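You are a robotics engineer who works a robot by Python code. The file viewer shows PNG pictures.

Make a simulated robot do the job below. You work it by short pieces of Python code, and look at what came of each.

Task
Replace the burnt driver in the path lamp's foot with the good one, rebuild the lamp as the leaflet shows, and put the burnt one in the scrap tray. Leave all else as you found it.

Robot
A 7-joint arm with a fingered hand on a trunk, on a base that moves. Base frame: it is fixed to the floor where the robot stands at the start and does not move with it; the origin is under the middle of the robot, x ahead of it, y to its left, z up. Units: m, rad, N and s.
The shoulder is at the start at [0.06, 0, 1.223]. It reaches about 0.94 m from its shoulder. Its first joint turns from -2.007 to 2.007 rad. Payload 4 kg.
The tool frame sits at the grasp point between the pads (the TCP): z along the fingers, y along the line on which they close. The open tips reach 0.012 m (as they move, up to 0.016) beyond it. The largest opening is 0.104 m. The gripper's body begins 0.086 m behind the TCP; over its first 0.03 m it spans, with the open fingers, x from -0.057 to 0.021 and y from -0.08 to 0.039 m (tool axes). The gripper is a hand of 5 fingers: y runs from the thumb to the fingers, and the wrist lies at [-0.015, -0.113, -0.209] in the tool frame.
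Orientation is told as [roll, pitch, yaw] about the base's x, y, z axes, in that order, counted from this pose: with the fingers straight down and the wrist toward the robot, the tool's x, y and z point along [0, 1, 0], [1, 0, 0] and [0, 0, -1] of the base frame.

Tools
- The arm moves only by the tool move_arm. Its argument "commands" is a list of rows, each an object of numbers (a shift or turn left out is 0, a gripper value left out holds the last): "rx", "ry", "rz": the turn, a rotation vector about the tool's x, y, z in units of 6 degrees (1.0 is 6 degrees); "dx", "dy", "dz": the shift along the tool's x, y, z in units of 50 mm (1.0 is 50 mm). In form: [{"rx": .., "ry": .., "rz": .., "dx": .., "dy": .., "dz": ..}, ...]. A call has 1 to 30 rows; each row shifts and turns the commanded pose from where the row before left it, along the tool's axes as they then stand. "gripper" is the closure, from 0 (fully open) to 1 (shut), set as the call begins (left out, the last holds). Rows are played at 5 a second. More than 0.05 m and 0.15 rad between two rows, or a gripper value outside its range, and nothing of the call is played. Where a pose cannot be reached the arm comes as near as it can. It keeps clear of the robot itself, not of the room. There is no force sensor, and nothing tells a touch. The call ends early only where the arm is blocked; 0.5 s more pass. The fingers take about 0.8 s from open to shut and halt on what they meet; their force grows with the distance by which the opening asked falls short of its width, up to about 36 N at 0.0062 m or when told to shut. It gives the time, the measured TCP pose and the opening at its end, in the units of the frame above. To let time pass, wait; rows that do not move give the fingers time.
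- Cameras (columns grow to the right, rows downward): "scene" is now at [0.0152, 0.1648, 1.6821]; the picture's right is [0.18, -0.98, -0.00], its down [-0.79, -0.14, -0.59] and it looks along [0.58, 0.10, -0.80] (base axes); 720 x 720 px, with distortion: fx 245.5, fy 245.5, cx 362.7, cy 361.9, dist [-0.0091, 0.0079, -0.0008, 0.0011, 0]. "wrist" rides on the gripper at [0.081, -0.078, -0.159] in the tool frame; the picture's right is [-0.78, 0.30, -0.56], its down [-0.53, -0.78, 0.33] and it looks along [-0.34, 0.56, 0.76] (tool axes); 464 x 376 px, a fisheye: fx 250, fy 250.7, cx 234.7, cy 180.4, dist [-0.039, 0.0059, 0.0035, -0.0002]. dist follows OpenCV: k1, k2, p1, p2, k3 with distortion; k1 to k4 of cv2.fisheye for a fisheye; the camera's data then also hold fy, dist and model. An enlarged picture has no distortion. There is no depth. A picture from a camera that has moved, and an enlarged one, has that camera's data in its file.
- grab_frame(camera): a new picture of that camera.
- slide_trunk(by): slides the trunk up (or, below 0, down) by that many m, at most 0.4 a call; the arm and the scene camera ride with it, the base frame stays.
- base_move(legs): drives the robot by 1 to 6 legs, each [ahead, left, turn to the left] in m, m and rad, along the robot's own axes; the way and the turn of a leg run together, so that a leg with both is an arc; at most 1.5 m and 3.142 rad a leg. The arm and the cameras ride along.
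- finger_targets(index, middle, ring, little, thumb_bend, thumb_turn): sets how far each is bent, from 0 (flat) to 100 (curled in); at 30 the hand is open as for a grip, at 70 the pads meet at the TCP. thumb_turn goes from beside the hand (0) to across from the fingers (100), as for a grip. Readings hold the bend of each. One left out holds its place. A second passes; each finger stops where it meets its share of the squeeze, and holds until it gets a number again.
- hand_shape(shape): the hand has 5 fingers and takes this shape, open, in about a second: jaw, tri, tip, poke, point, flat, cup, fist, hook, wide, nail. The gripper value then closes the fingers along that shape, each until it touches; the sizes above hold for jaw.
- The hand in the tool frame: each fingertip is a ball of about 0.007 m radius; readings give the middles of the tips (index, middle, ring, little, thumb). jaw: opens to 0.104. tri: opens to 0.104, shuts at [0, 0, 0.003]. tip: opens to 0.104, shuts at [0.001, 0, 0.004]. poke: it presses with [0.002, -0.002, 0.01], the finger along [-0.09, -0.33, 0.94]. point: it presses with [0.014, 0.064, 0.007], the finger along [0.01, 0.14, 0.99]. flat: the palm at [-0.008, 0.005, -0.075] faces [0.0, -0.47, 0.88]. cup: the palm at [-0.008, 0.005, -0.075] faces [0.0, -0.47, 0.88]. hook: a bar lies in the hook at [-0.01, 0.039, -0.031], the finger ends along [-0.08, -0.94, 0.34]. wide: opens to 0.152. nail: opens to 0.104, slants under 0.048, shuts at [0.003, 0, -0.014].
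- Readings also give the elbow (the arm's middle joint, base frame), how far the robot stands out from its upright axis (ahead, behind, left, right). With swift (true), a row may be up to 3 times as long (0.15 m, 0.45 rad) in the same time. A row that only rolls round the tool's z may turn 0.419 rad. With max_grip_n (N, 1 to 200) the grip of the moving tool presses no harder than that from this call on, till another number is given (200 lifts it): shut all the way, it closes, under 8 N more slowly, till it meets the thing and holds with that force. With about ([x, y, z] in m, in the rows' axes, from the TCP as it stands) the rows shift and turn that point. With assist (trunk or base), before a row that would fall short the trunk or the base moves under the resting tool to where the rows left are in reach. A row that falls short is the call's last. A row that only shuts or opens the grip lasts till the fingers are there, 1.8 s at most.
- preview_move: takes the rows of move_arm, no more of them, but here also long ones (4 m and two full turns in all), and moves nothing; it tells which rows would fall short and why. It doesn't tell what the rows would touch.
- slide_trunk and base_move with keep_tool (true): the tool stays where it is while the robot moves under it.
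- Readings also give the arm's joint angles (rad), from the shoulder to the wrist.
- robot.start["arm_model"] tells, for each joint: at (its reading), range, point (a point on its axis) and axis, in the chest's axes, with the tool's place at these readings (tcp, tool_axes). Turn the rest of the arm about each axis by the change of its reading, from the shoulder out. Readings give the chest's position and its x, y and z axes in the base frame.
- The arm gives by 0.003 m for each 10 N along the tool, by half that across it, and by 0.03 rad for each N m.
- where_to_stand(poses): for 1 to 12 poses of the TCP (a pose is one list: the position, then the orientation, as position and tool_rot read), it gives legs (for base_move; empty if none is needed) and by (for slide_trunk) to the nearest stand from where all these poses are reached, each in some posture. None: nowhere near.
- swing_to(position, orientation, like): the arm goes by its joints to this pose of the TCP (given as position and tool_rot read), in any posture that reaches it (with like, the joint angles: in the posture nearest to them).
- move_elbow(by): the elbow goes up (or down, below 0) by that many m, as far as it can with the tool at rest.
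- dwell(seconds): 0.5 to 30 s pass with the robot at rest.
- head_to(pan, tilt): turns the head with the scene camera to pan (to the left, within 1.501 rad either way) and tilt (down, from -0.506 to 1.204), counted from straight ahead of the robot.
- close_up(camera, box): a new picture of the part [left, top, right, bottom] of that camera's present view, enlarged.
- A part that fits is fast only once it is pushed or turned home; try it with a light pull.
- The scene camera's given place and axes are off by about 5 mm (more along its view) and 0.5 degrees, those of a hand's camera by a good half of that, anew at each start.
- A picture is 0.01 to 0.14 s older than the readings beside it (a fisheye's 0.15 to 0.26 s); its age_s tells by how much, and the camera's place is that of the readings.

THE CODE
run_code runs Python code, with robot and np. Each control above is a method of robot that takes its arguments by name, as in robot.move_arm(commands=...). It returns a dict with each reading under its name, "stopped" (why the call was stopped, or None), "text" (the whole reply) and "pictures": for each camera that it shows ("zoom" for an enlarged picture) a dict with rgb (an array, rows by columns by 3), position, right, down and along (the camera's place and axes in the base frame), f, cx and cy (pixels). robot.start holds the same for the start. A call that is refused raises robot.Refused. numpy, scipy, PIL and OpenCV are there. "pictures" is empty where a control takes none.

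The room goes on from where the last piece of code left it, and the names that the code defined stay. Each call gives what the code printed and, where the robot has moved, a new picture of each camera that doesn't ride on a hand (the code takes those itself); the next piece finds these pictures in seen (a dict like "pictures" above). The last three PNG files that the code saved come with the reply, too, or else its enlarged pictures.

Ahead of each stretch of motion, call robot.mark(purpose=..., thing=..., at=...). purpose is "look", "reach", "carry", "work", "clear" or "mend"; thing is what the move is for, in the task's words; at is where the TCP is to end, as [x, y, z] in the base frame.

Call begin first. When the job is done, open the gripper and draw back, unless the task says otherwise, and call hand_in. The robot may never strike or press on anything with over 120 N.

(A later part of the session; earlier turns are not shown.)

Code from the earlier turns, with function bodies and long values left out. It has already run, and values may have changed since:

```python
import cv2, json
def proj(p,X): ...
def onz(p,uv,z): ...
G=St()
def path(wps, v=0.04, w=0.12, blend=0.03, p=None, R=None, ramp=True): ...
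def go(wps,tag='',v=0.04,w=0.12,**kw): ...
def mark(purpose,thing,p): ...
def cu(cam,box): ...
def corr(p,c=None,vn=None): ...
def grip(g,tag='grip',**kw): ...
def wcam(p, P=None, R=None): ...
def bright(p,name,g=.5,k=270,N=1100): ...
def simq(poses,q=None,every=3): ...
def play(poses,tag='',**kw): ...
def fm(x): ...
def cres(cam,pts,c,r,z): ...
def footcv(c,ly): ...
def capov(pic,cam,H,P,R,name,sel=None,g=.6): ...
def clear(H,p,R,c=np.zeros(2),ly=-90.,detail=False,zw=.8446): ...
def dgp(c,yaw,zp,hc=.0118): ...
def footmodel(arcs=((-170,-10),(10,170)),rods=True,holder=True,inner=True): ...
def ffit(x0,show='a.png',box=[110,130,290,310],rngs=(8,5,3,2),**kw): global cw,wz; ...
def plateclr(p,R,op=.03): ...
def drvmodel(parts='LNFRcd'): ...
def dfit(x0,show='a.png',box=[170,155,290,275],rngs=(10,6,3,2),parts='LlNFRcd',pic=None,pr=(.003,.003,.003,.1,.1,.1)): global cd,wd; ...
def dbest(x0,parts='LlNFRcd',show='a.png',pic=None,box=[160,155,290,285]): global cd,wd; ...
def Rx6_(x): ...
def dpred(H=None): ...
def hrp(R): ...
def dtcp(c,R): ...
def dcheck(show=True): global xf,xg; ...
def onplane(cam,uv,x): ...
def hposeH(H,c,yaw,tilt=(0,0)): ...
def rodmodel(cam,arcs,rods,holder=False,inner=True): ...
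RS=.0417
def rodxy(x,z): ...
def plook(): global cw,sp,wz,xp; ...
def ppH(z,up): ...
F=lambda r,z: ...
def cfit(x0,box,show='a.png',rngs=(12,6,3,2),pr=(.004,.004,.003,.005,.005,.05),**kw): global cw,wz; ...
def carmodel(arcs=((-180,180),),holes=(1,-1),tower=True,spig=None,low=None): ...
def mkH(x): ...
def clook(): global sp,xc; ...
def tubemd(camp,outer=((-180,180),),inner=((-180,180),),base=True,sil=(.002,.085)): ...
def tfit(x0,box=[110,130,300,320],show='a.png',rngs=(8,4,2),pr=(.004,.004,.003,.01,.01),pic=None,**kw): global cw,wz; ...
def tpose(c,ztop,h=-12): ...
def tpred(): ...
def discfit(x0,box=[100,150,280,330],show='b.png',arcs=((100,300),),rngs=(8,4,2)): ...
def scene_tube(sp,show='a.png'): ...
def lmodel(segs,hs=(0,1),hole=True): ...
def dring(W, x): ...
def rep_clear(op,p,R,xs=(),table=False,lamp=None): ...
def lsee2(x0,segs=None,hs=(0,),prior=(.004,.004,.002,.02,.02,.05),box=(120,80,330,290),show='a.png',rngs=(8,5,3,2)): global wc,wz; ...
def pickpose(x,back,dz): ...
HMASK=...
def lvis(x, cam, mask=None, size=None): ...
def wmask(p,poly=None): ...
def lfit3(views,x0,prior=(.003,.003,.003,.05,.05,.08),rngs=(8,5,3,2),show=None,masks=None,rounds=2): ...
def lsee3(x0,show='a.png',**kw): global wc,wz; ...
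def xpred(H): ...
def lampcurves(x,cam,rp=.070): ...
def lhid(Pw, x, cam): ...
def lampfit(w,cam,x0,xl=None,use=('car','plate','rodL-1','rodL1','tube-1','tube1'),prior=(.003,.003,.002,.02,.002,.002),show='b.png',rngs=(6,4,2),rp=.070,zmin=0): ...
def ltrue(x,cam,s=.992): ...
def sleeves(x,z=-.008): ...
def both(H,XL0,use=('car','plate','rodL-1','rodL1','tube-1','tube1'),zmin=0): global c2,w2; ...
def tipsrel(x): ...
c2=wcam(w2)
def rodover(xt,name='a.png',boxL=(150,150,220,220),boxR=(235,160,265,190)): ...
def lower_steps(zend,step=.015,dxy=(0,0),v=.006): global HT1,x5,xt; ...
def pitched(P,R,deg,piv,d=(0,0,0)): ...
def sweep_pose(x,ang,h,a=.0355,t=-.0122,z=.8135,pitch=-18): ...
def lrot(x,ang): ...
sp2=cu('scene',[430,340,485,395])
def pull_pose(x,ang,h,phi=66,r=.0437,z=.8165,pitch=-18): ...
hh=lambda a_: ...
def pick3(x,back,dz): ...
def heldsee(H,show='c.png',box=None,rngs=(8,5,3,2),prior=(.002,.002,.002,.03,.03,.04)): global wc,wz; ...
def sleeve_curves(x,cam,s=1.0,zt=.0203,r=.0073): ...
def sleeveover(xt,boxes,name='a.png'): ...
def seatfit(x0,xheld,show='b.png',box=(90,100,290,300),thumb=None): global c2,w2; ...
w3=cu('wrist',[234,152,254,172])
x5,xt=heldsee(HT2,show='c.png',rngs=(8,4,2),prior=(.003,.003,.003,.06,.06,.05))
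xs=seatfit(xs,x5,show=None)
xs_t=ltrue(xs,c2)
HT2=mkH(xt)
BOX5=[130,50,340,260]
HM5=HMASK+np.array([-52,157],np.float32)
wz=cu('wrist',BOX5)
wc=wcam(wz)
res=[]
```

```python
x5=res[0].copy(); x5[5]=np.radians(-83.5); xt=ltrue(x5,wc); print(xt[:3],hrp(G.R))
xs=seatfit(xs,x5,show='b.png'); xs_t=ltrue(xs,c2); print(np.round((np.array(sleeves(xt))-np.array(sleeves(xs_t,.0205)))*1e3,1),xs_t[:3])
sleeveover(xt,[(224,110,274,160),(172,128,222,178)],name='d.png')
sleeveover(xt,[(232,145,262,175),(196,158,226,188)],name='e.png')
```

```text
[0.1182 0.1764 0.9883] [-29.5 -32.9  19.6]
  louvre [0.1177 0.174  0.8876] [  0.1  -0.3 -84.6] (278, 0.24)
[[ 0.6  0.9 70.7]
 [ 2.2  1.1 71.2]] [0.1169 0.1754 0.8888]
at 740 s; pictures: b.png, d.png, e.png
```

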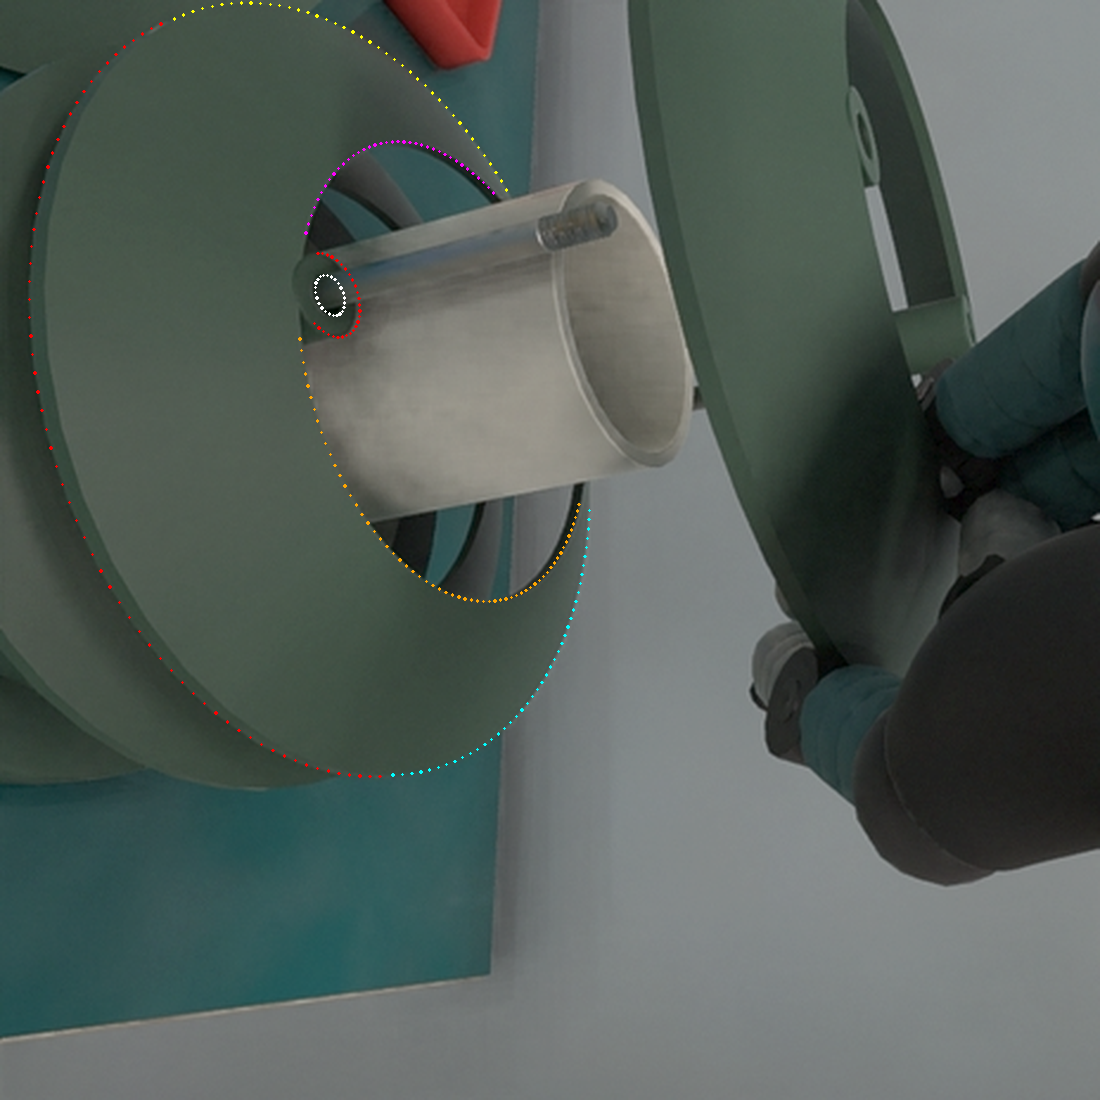

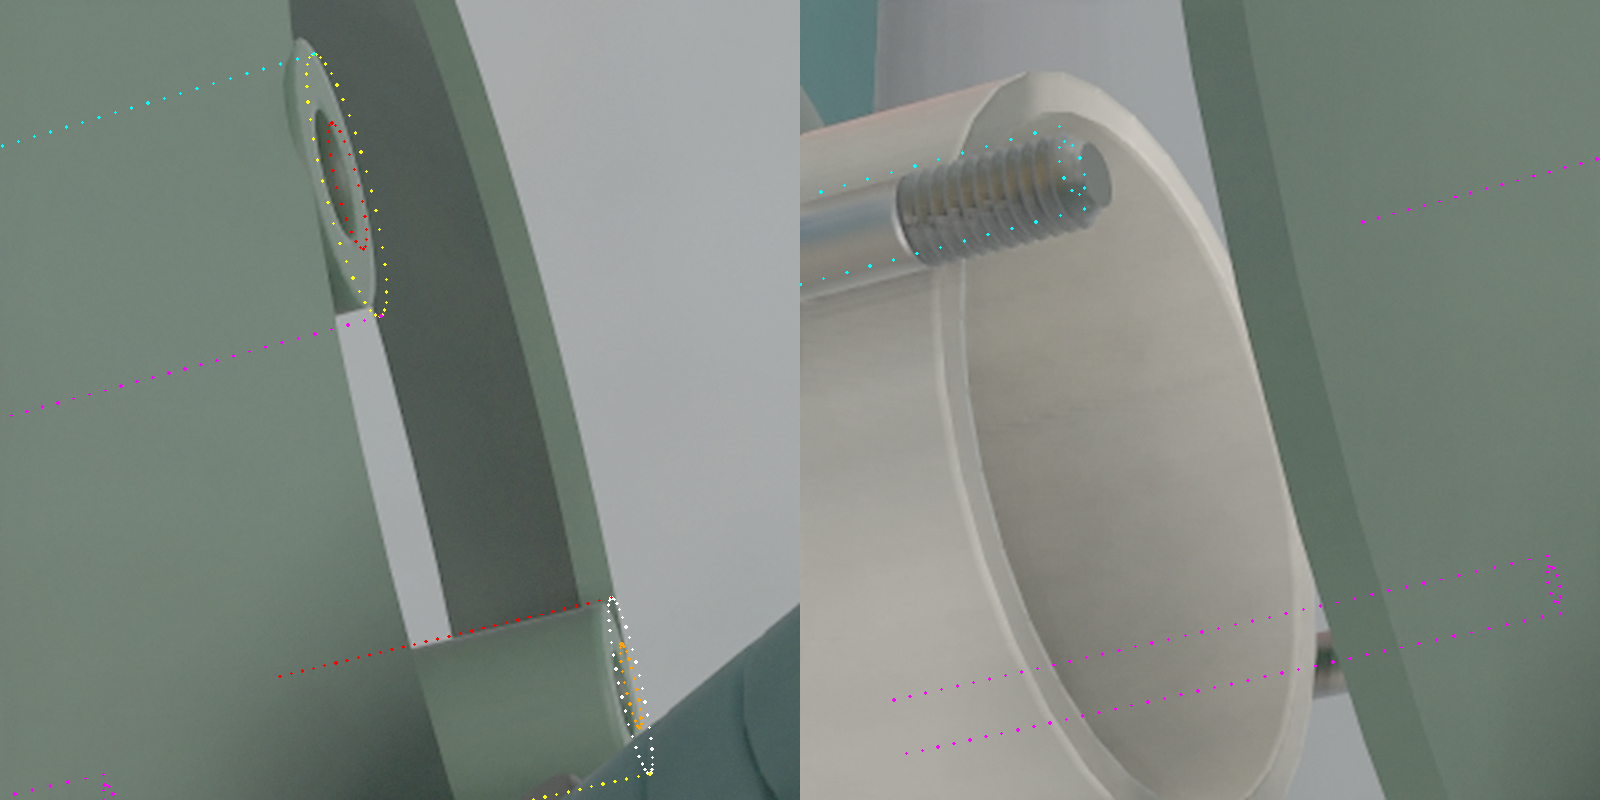

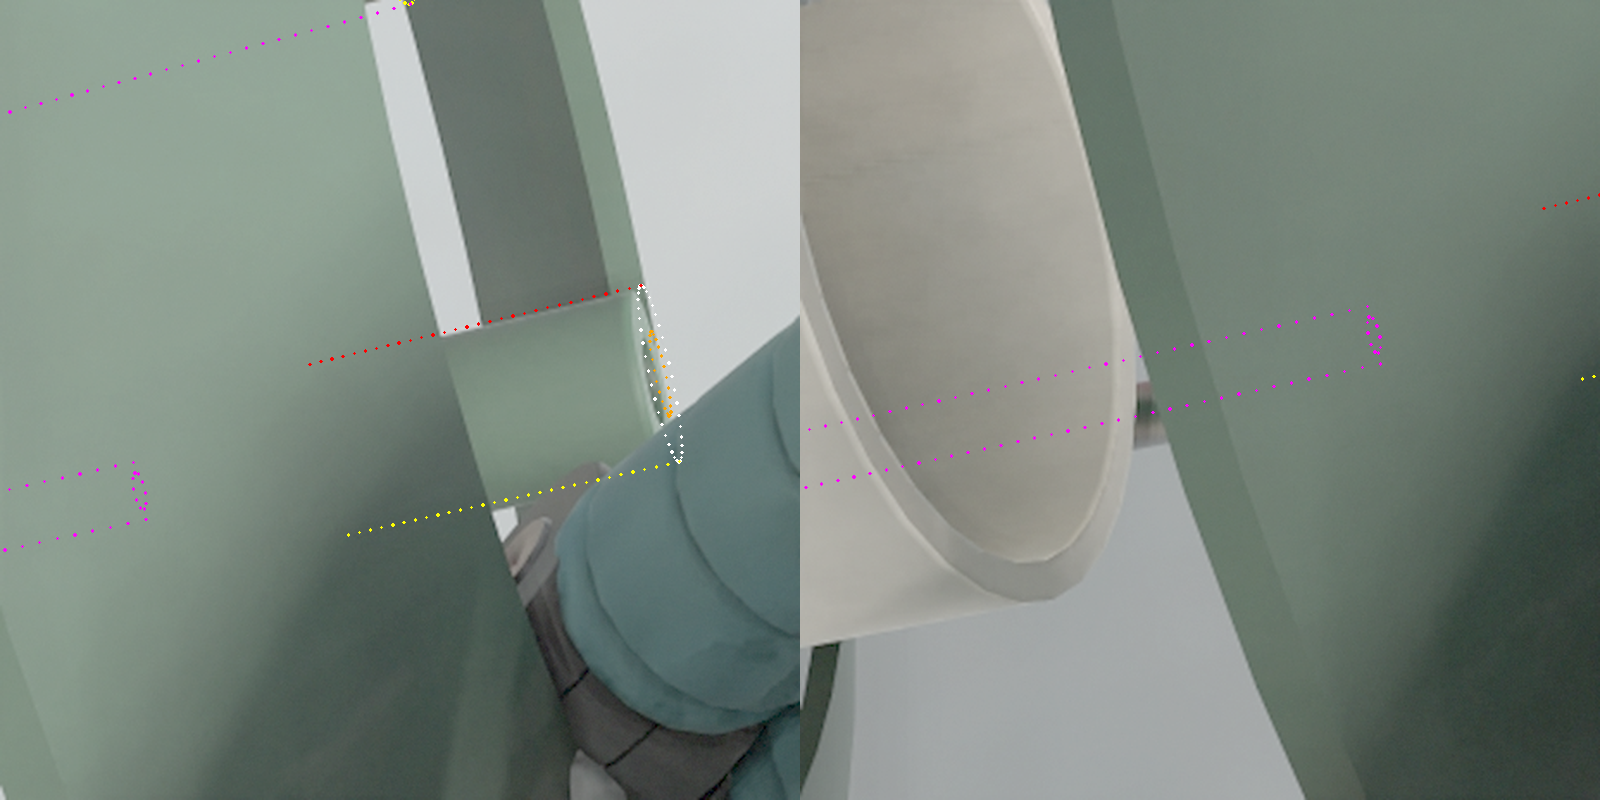

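```python
HT2=mkH(xt); OFF=np.array([0,-.00035]); YW=-83.95
mark('carry','louvre',hposeH(HT2,[.117,.175,.935],YW)[0])
def seat_now(show=None):
    global xs,xs_t
    xp=xpred(HT2); xs[5]=np.radians(-84.7)
    xs=seatfit(xs,xp,show=show); xs_t=ltrue(xs,c2); off=xp[:2]-xs_t[:2]-OFF
    print('   off',np.round(off*1e3,1),'gap %.1f'%((xp[2]-.008-xs_t[2]-.076)*1e3)); return off
for gap in(.005,.002):
    go([hposeH(HT2,[*(xs_t[:2]+OFF),xs_t[2]+.076+.008+gap],YW,(0,.5))],'approach',v=.005)
    off=seat_now()
x5,xt=heldsee(HT2,show='c.png',rngs=(4,3,2))
xq=xt.copy(); xq[5]=np.radians(YW)
sleeveover(xq,[(224,110,274,160),(180,128,230,178)],name='d.png')
```

```text
approach t 741.2 stop None pos [0.051  0.1703 0.9689] err mm [-1.   1.9  1.9] rot [0.13 0.28 0.46] open 0.0141 q [-0.38  1.01 -0.6   1.97  0.24 -0.67 -0.17] elb [-0.09  0.5   1.41]
  louvre [0.1189 0.1731 0.8877] [  0.   -0.5 -85.3] (264, 0.22)
   off [-1.2  0.8] gap 5.0
approach t 741.9 stop None pos [0.0516 0.1683 0.9644] err mm [-1.6  0.6  0.4] rot [0.17 0.39 0.46] open 0.0141 q [-0.37  1.02 -0.6   1.96  0.24 -0.67 -0.16] elb [-0.09  0.5   1.41]
  louvre [0.1195 0.1737 0.8879] [ -0.1  -0.5 -85.1] (265, 0.24)
   off [-0.6 -0.5] gap 1.9
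  louvre [0.1204 0.1716 0.9756] [ -1.7  -1.  -83.5] (42, 0.74)
  held true [0.1195 0.173  0.976 ] [0.0025, 0.0059, 0.0007] [0.0017, -0.0056, -0.0001]
at 742 s; pictures: scene, c.png, d.png
```

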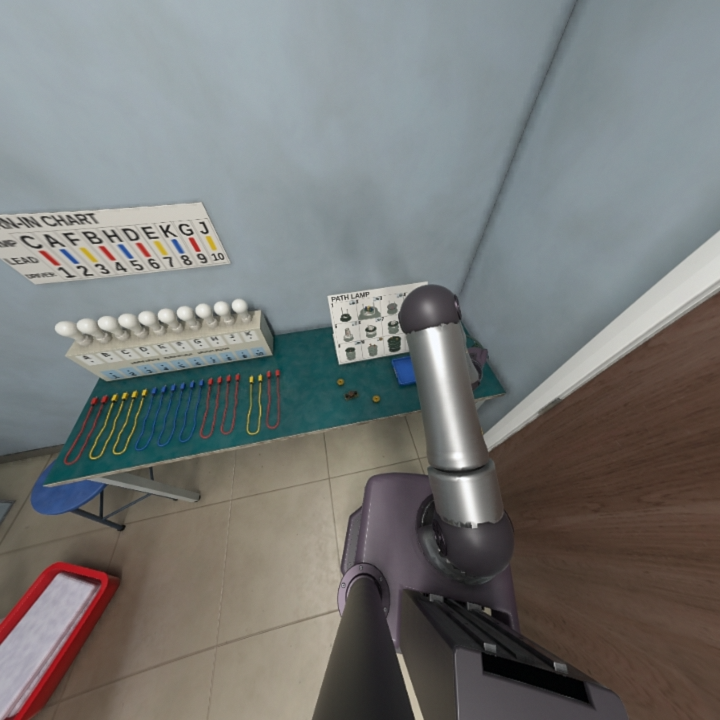

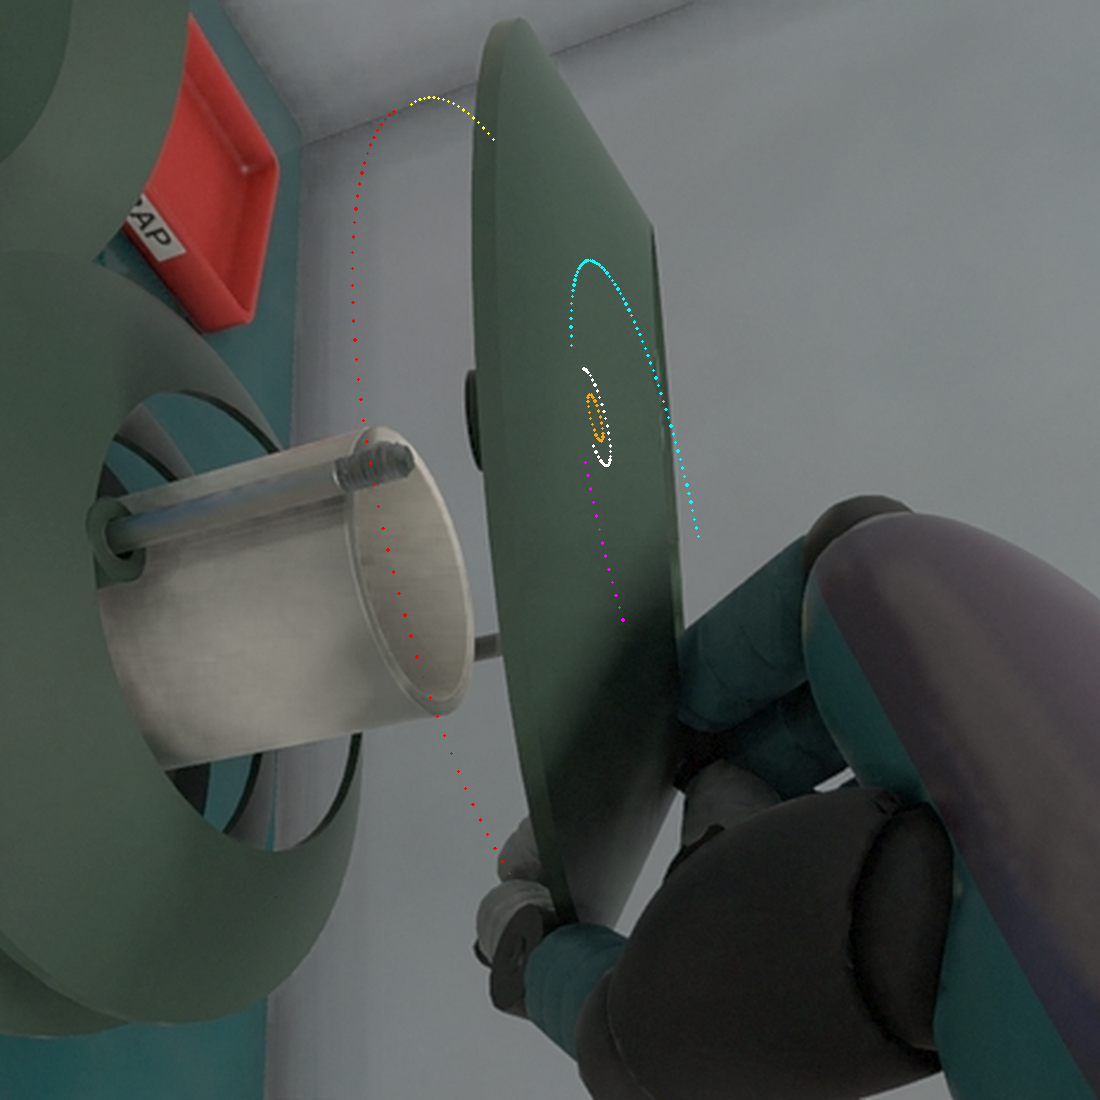

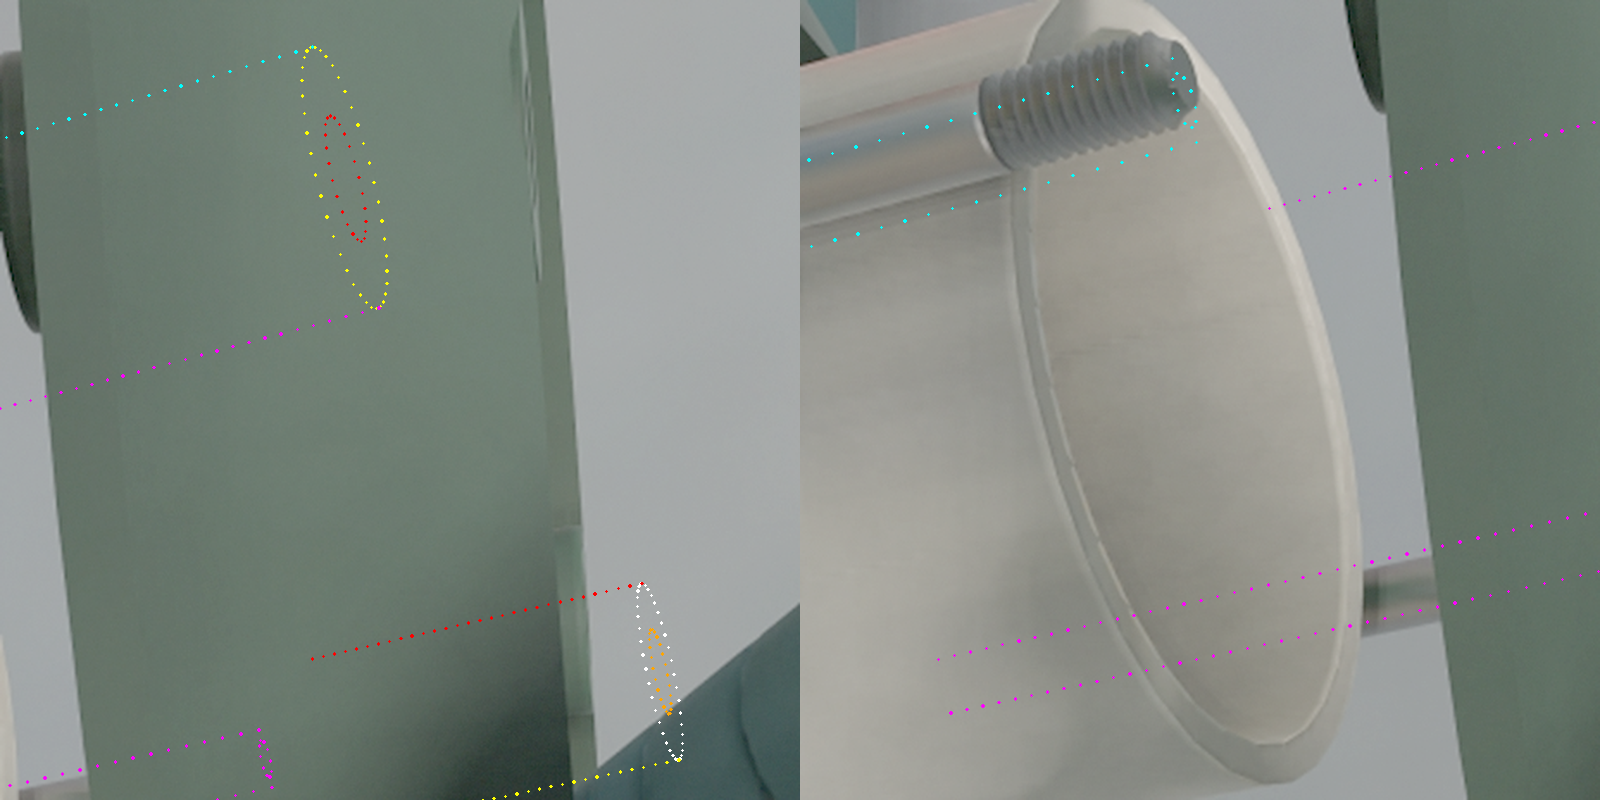

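```python
BOX5=[140,35,360,255]; wz=cu('wrist',BOX5); wc=wcam(wz)
HM5=np.array([[590,690],[700,610],[740,560],[1100,540],[1100,1100],[380,1100],[400,850],[470,830],[560,860]],np.float32)
res=[]
for tl in((9,-4),(12,-4),(12,0),(15,-3)):
    try: res.append(lfit3([(wz,wc)],np.r_[.119,.176,.982,np.radians(tl),np.radians(-81)],masks=[wmask(wz,HM5)],prior=(.005,.005,.005,.1,.1,.1),rngs=(16,10,6,3),show=['c%d.png'%len(res)] if len(res)==1 else None))
    except Exception as e: print(e)
sp=cu('scene',[450,325,500,375]); bright(sp,'b.png')
```

```text
louvre [0.1154 0.1841 0.98  ] [ 10.7  -3.9 -82.5] (219, 0.28)
  louvre [0.1165 0.1834 0.98  ] [ 10.5  -4.  -82.7] (230, 0.26)
  louvre [0.116  0.1837 0.98  ] [ 10.5  -4.  -83.6] (220, 0.26)
  louvre [0.1467 0.1712 0.9706] [ 22.2   3.5 -59.2] (56, 0.6)
at 742 s; pictures: c1.png, b.png
```

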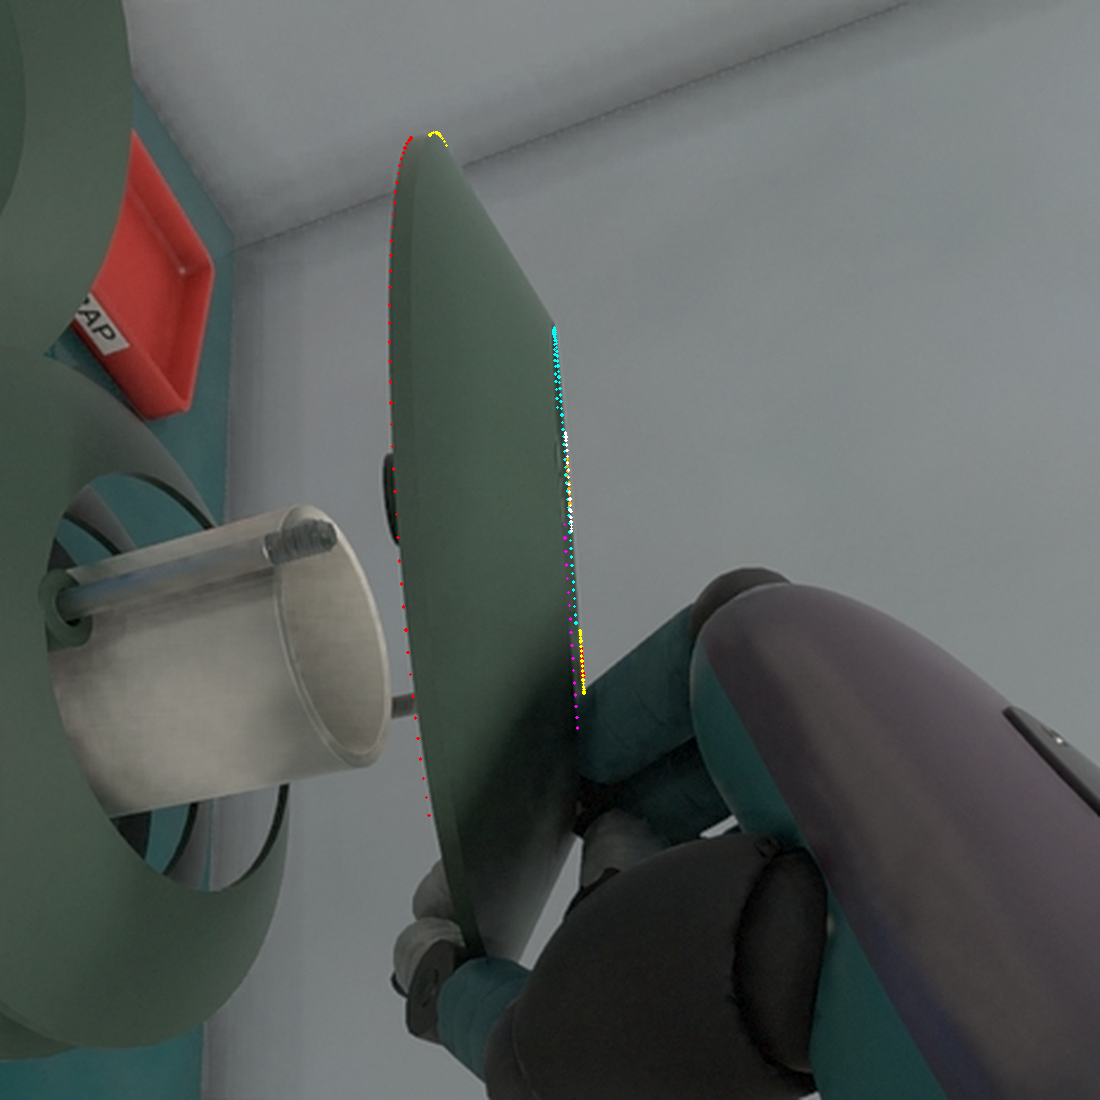

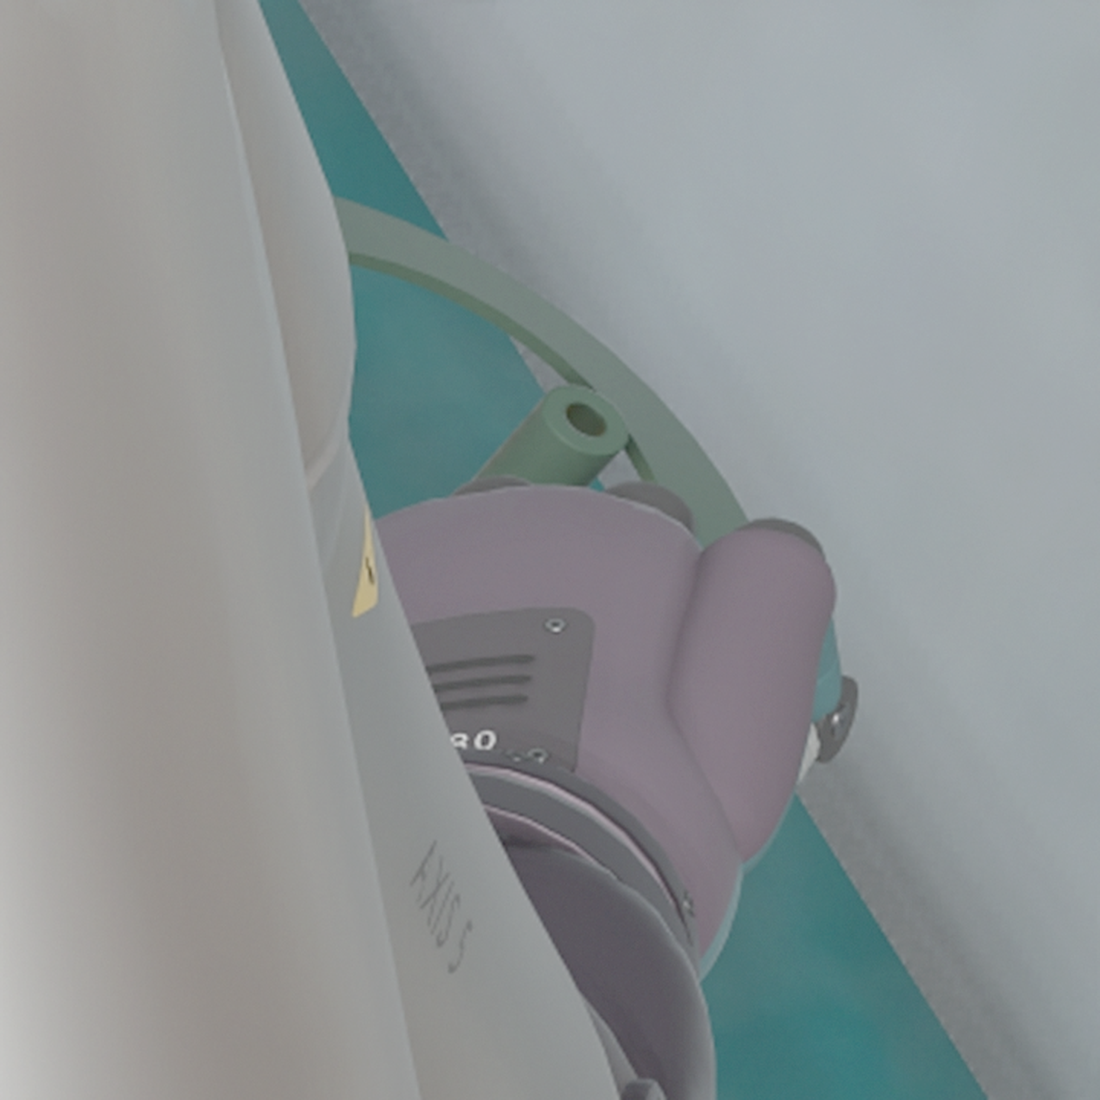

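```python
x5=res[1].copy(); xt=ltrue(x5,wc); HT2=mkH(xt)
Pt,Rt=hposeH(HT2,[.118,.175,.990],-84.5,(-1,0)); print(hrp(Rt),Pt,'cam',Pt+Rt@[.081,-.078,-.159],'wrist',Pt+Rt@[-.015,-.113,-.209])
ps=path([(G.p+[0,0,.007],G.R,.004),(Pt,Rt,.005)],w=.04); simq(ps)
for P,R in ps: print(np.round([(P+R@(HT2[0]+HT2[1]@np.array([sg*RS,0,-.008])))[2] for sg in(-1,1)],4),end=' ')
mark('mend','louvre',Pt)
play(ps,'level')
def heldsee(H,show='c.png',rngs=(8,5,3,2),prior=(.003,.003,.003,.05,.05,.02),sc=.992):
    global wz,wc
    wz=cu('wrist',BOX5); wc=wcam(wz); xp=xpred(H); cpos=np.array(wc['position']); xp[:3]=cpos+(xp[:3]-cpos)/sc
    x=lfit3([(wz,wc)],xp,masks=[wmask(wz,HM5)],prior=prior,rngs=rngs,show=[show]); xt=ltrue(x,wc,sc); print('  held true',np.round(xt[:3],4),G.s['fingertips'][0],G.s['fingertips'][4],G.s['opening']); return x,xt
x5,xt=heldsee(HT2,rngs=(16,10,5,3))
sp=cu('scene',[440,320,500,380]); bright(sp,'b.png')
```

```text
[-33.7 -44.5  22.6] [0.0541 0.1575 0.9817] cam [0.0208 0.3476 1.0082] wrist [-0.0473  0.3383  1.0988]
0 [0.053 0.168 0.966] [-0.37  1.02 -0.6   1.96  0.25 -0.66 -0.17] 0.0 elb [-0.09  0.5   1.41] wr [-0.06  0.32  1.11]
3 [0.053 0.165 0.974] [-0.42  1.04 -0.64  1.96  0.32 -0.65 -0.21] 0.0 elb [-0.09  0.52  1.4 ] wr [-0.06  0.32  1.11]
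6 [0.054 0.16  0.979] [-0.51  1.1  -0.71  1.94  0.45 -0.64 -0.29] 0.0 elb [-0.08  0.55  1.38] wr [-0.05  0.33  1.1 ]
8 [0.054 0.158 0.982] [-0.55  1.14 -0.75  1.93  0.52 -0.64 -0.33] 0.0 elb [-0.07  0.56  1.37] wr [-0.05  0.34  1.1 ]
[0.9814 0.9671] [0.985  0.9707] [0.9862 0.9732] [0.9853 0.9749] [0.9844 0.9766] [0.9835 0.9784] [0.9826 0.9801] [0.9817 0.9818] [0.9813 0.9827] level t 744.4 stop None pos [0.0535 0.161  0.9832] err mm [-0.5  3.5  1.5] rot [-0.02  0.03 -0.02] open 0.0141 q [-0.57  1.14 -0.76  1.94  0.51 -0.63 -0.32] elb [-0.08  0.57  1.37]
  louvre [0.1324 0.1663 0.9911] [ -0.3  -1.2 -84.6] (230, 0.28)
  held true [0.1315 0.1678 0.9912] [0.0025, 0.0059, 0.0007] [0.0017, -0.0056, -0.0001] 0.0141
at 744 s; pictures: scene, c.png, b.png
```

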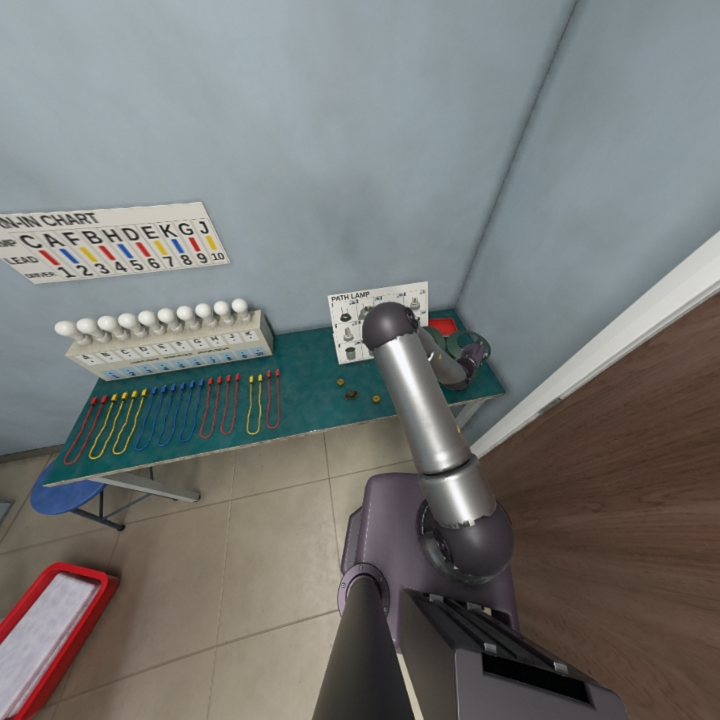

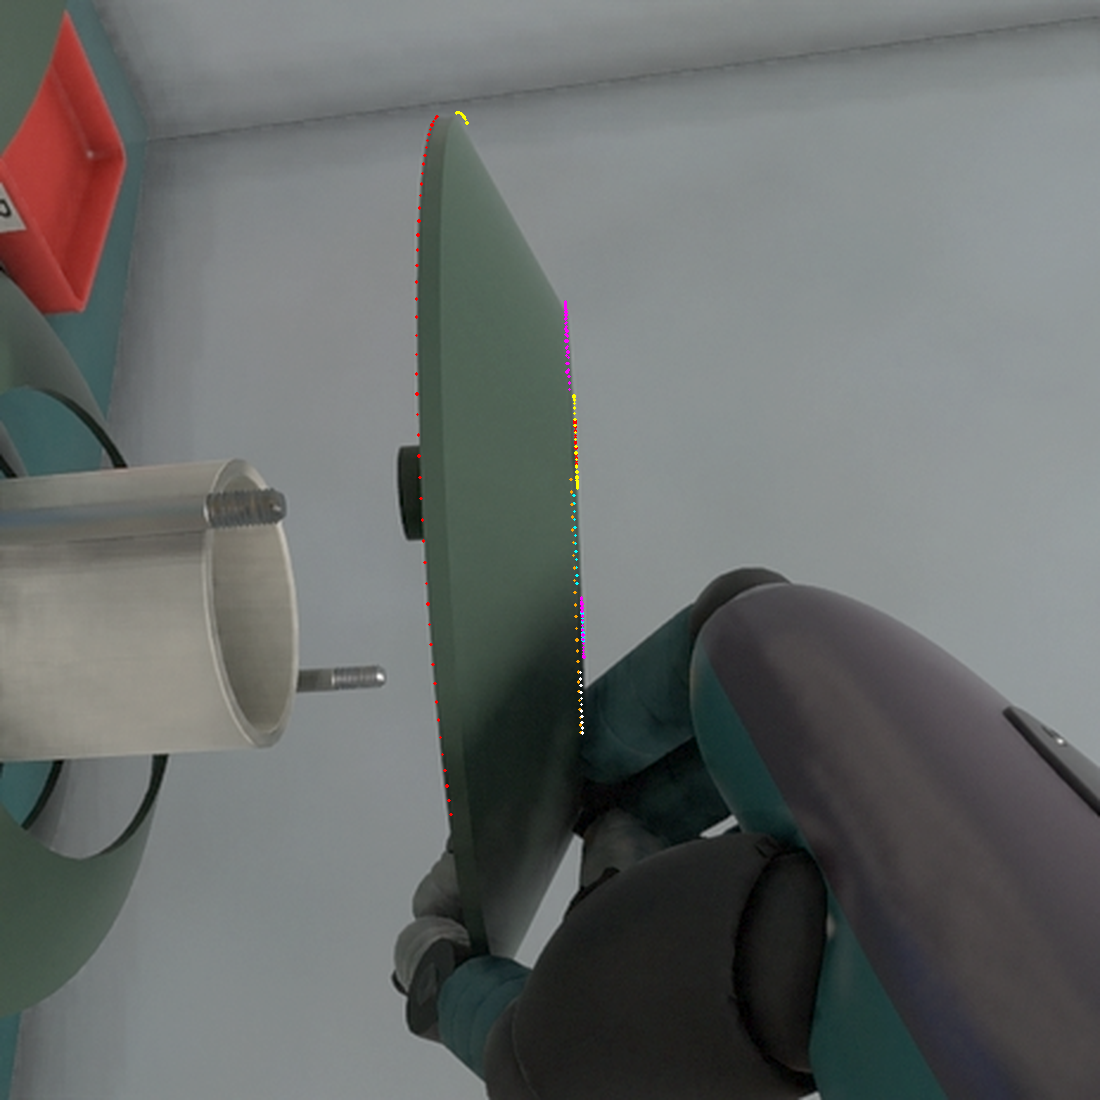

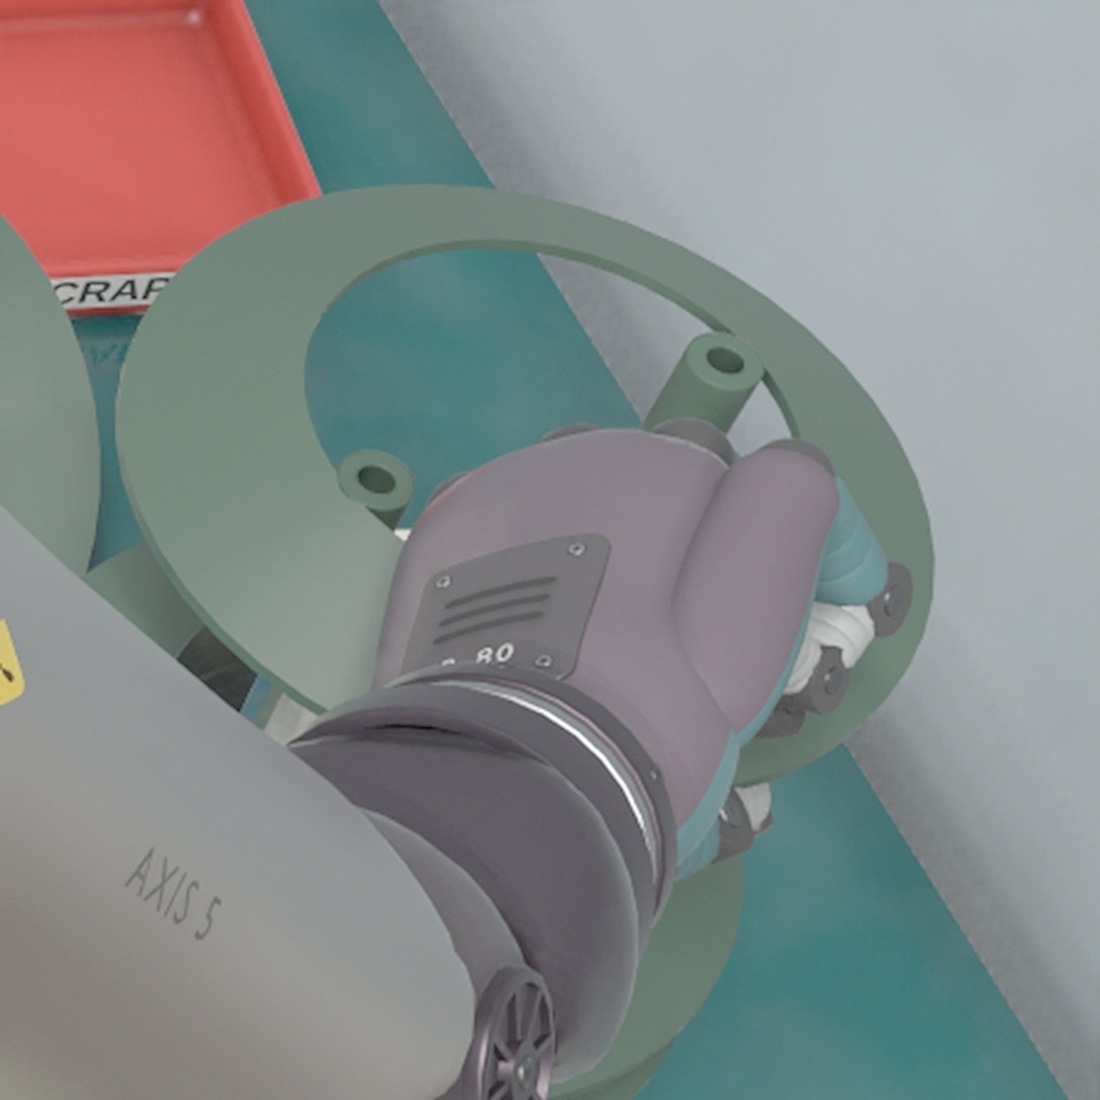

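```python
cs=corr(sp); s_=sp['rgb'].shape[1]/1100
SM=np.array([[395,525],[420,480],[560,415],[640,415],[740,430],[830,440],[915,560],[915,650],[850,730],[760,780],[760,1100],[0,1100],[0,480],[200,650],[300,740],[380,690]],np.float32)
def smask(p,poly): 
    s=1100/p['rgb'].shape[1]; return lambda a,b: cv2.pointPolygonTest(poly,(float(a*s),float(b*s)),False)>=0
xsc=lfit3([(sp,cs)],np.r_[.124,.172,.985,0,0,np.radians(-84.5)],masks=[smask(sp,SM)],prior=(.01,.01,.005,.03,.03,.05),rngs=(24,16,8,4,2),show=['b.png'])
c2s=corr(sp2); s2=sp2['rgb'].shape[1]/1100
TUBEM=np.array([[430,480],[490,330],[520,180],[930,170],[860,400],[700,640],[500,600]],np.float32)
xL2=lfit3([(sp2,c2s)],np.r_[.122,.171,.881,0,0,np.radians(-85)],masks=[smask(sp2,TUBEM)],prior=(.01,.01,.005,.01,.01,.05),rngs=(16,8,4,2),show=['c.png'])
def atz(x,cam,z): return ltrue(x,cam,(z-cam['position'][2])/(x[2]-cam['position'][2]))
print('L2 @.888',atz(xL2,c2s,.888)[:3],'tips',[np.round(onz(c2s,[u*s2,v*s2],.9645),4) for u,v in((523,301),(913,199))],cs['position'],c2s['position'])
for z in(.990,.992,.994): print(z,np.round(sleeves(atz(xsc,cs,z)),4).tolist())
w3=cu('wrist',[180,118,250,188]); c3=wcam(w3); bright(w3,'a.png',g=.45,k=300)
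```

```text
louvre [0.1264 0.1698 0.9875] [  0.6  -0.9 -80.1] (309, 0.27)
  louvre [0.1211 0.1713 0.8841] [ -0.1  -0.3 -85.1] (236, 0.25)
L2 @.888 [0.1187 0.1738 0.888 ] tips [array([0.1144, 0.2165, 0.9645]), array([0.1215, 0.1333, 0.9645])] [-0.3653  0.6758  1.6868] [-0.3653  0.678   1.6875]
0.99 [[0.1177, 0.2127, 0.9823], [0.132, 0.1306, 0.9817]]
0.992 [[0.1163, 0.2142, 0.9843], [0.1306, 0.132, 0.9837]]
0.994 [[0.1149, 0.2156, 0.9863], [0.1292, 0.1335, 0.9857]]
at 744 s; pictures: b.png, c.png, a.png
```

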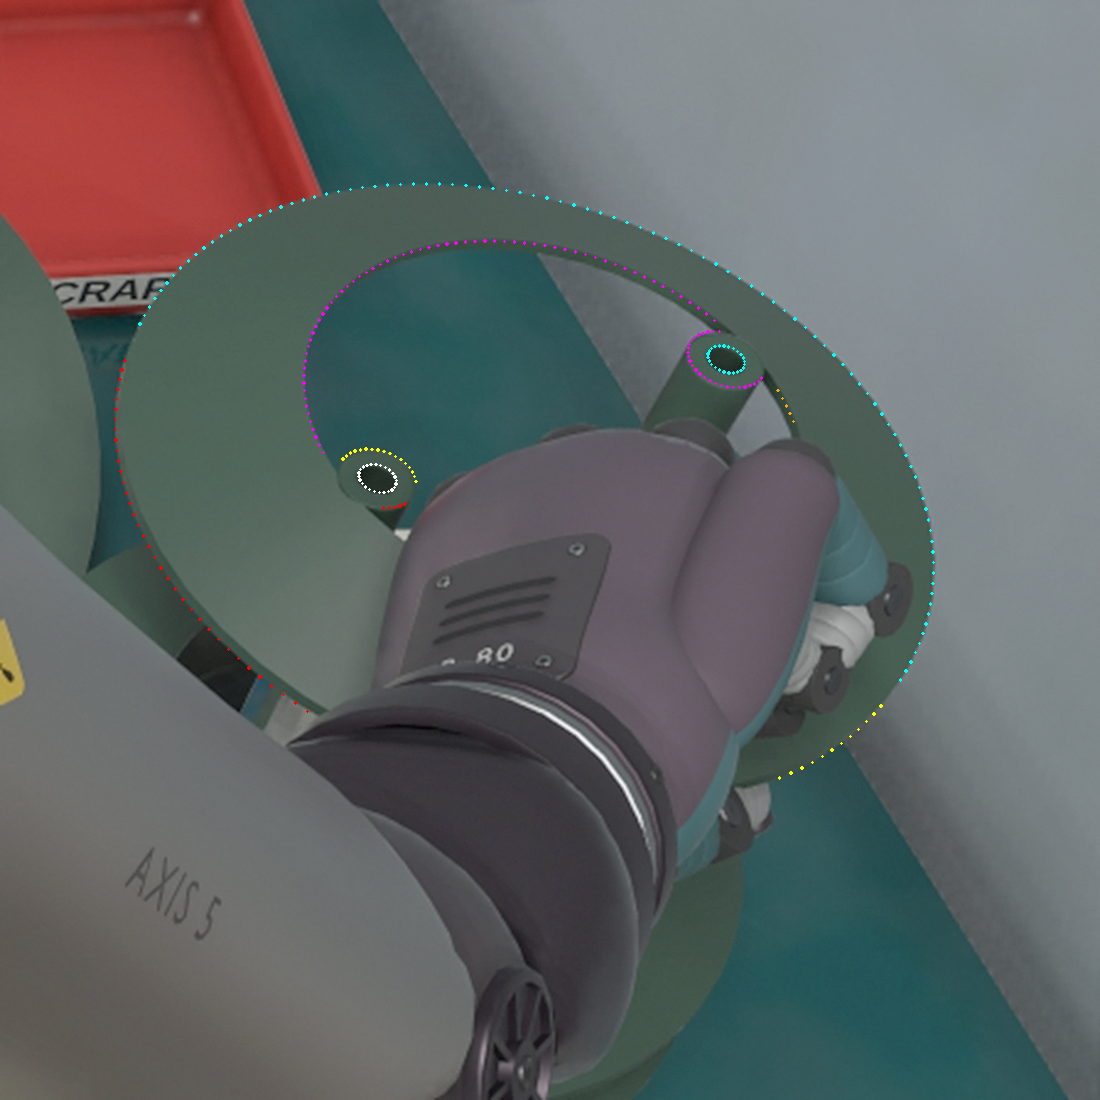

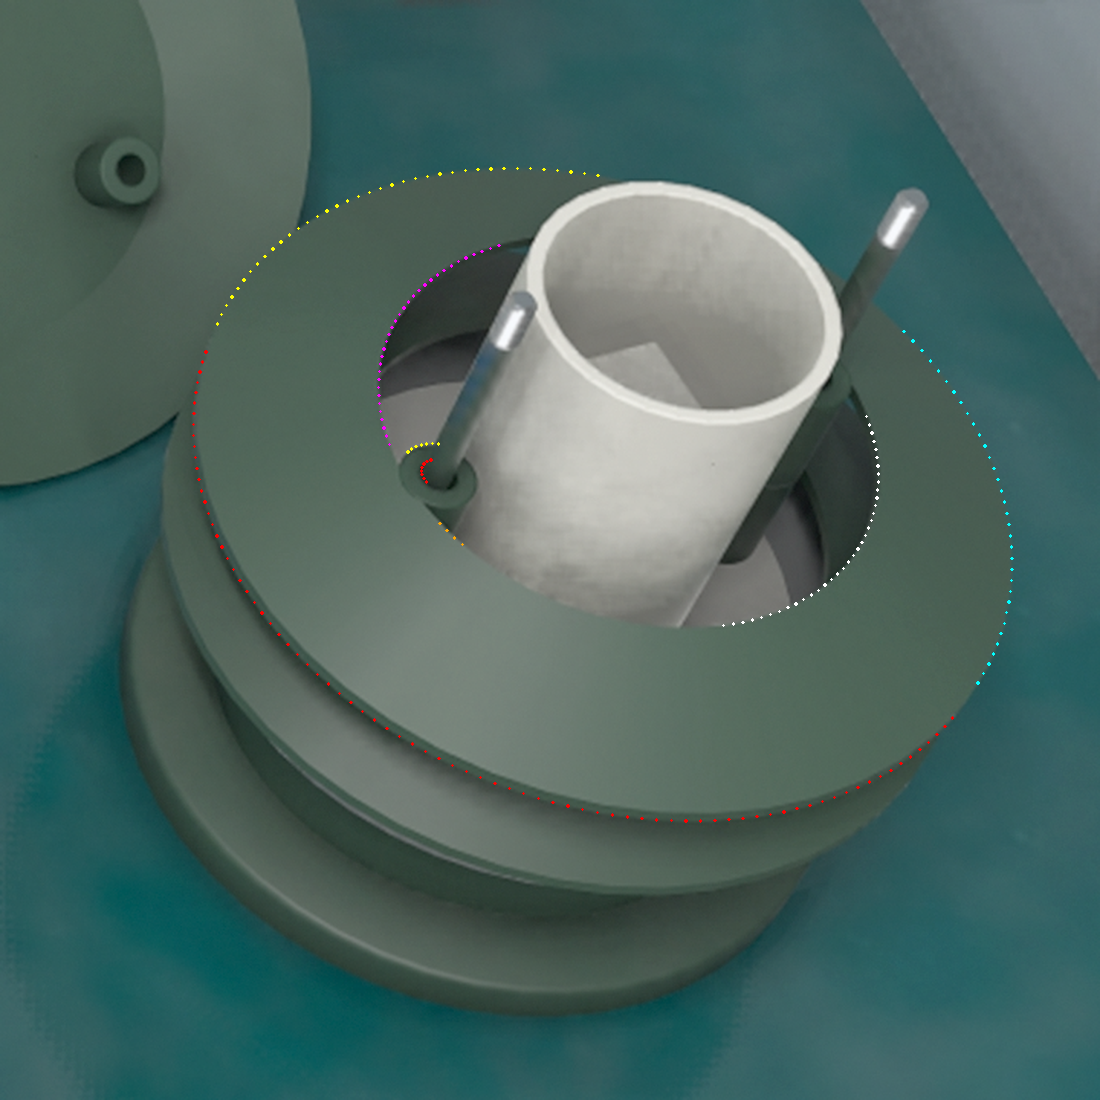

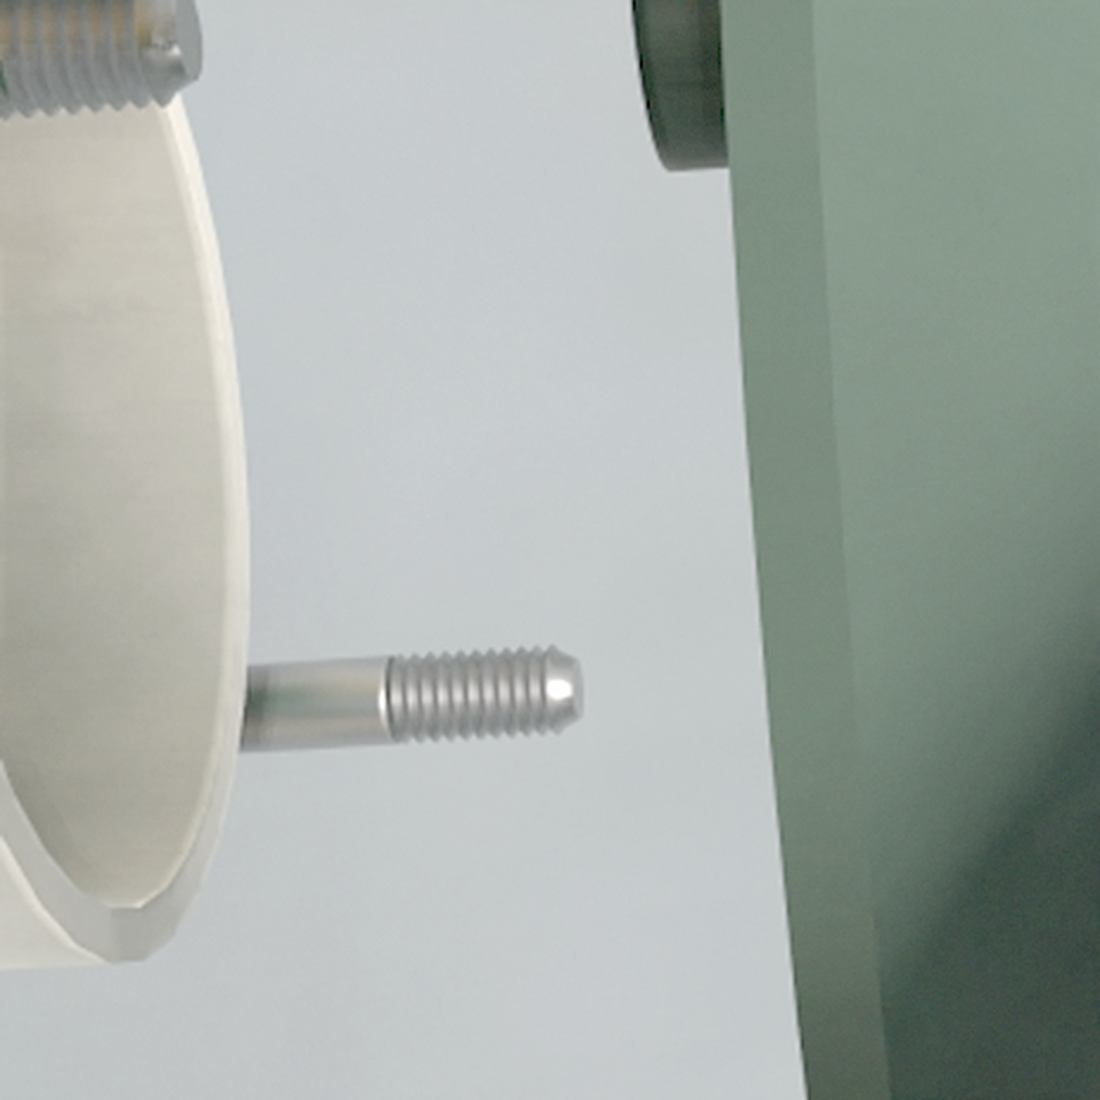

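```python
sp3=cu('scene',[430,340,485,395]); c3s=corr(sp3)
a=sp2['rgb'].astype(np.float32); b=sp3['rgb'].astype(np.float32); n=a.shape[0]; k=n/1100
def shift_of(a,b,box):
    x0,y0,x1,y1=[int(v*k) for v in box]; g=lambda im:cv2.GaussianBlur(np.log(im.mean(2)+10),(0,0),1.2)
    A=g(a); Bm=g(b); best=[]
    def cost(d):
        M=np.float32([[1,0,-d[0]],[0,1,-d[1]]]); Bw=cv2.warpAffine(Bm,M,(n,n),flags=cv2.INTER_CUBIC)
        ga=np.array(np.gradient(A))[:,y0:y1,x0:x1]; gb=np.array(np.gradient(Bw))[:,y0:y1,x0:x1]
        return -(ga*gb).sum()/np.sqrt((ga**2).sum()*(gb**2).sum())
    from scipy.optimize import minimize
    o=minimize(cost,[.3,.3],method='Nelder-Mead',options=dict(initial_simplex=[[0,0],[1.5,0],[0,1.5]],xatol=.02)); return np.round(o.x,2),round(-o.fun,2)
print(shift_of(a,b,(20,20,200,260)),shift_of(a,b,(980,200,1090,450)))
print('reading shift px',proj(c3s,[.26,.245,.86])-proj(c2s,[.26,.245,.86]),proj(c3s,[.118,.175,.9645])-proj(c2s,[.118,.175,.9645]),'px/mm',np.linalg.norm(proj(c2s,[.118,.175,.9645])-proj(c2s,[.1187,.1757,.9645])))
bright(sp3,'b.png')
w3=cu('wrist',[180,100,250,170]); c3=wcam(w3); bright(w3,'a.png',g=.45,k=300)
```

```text
(array([-2.63, -4.08]), np.float64(0.05)) (array([-13.01,   7.1 ]), np.float64(0.06))
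reading shift px [-2.4238 -1.8828] [-2.5509 -2.2202] px/mm 3.649084286866401
at 744 s; pictures: b.png, a.png
```

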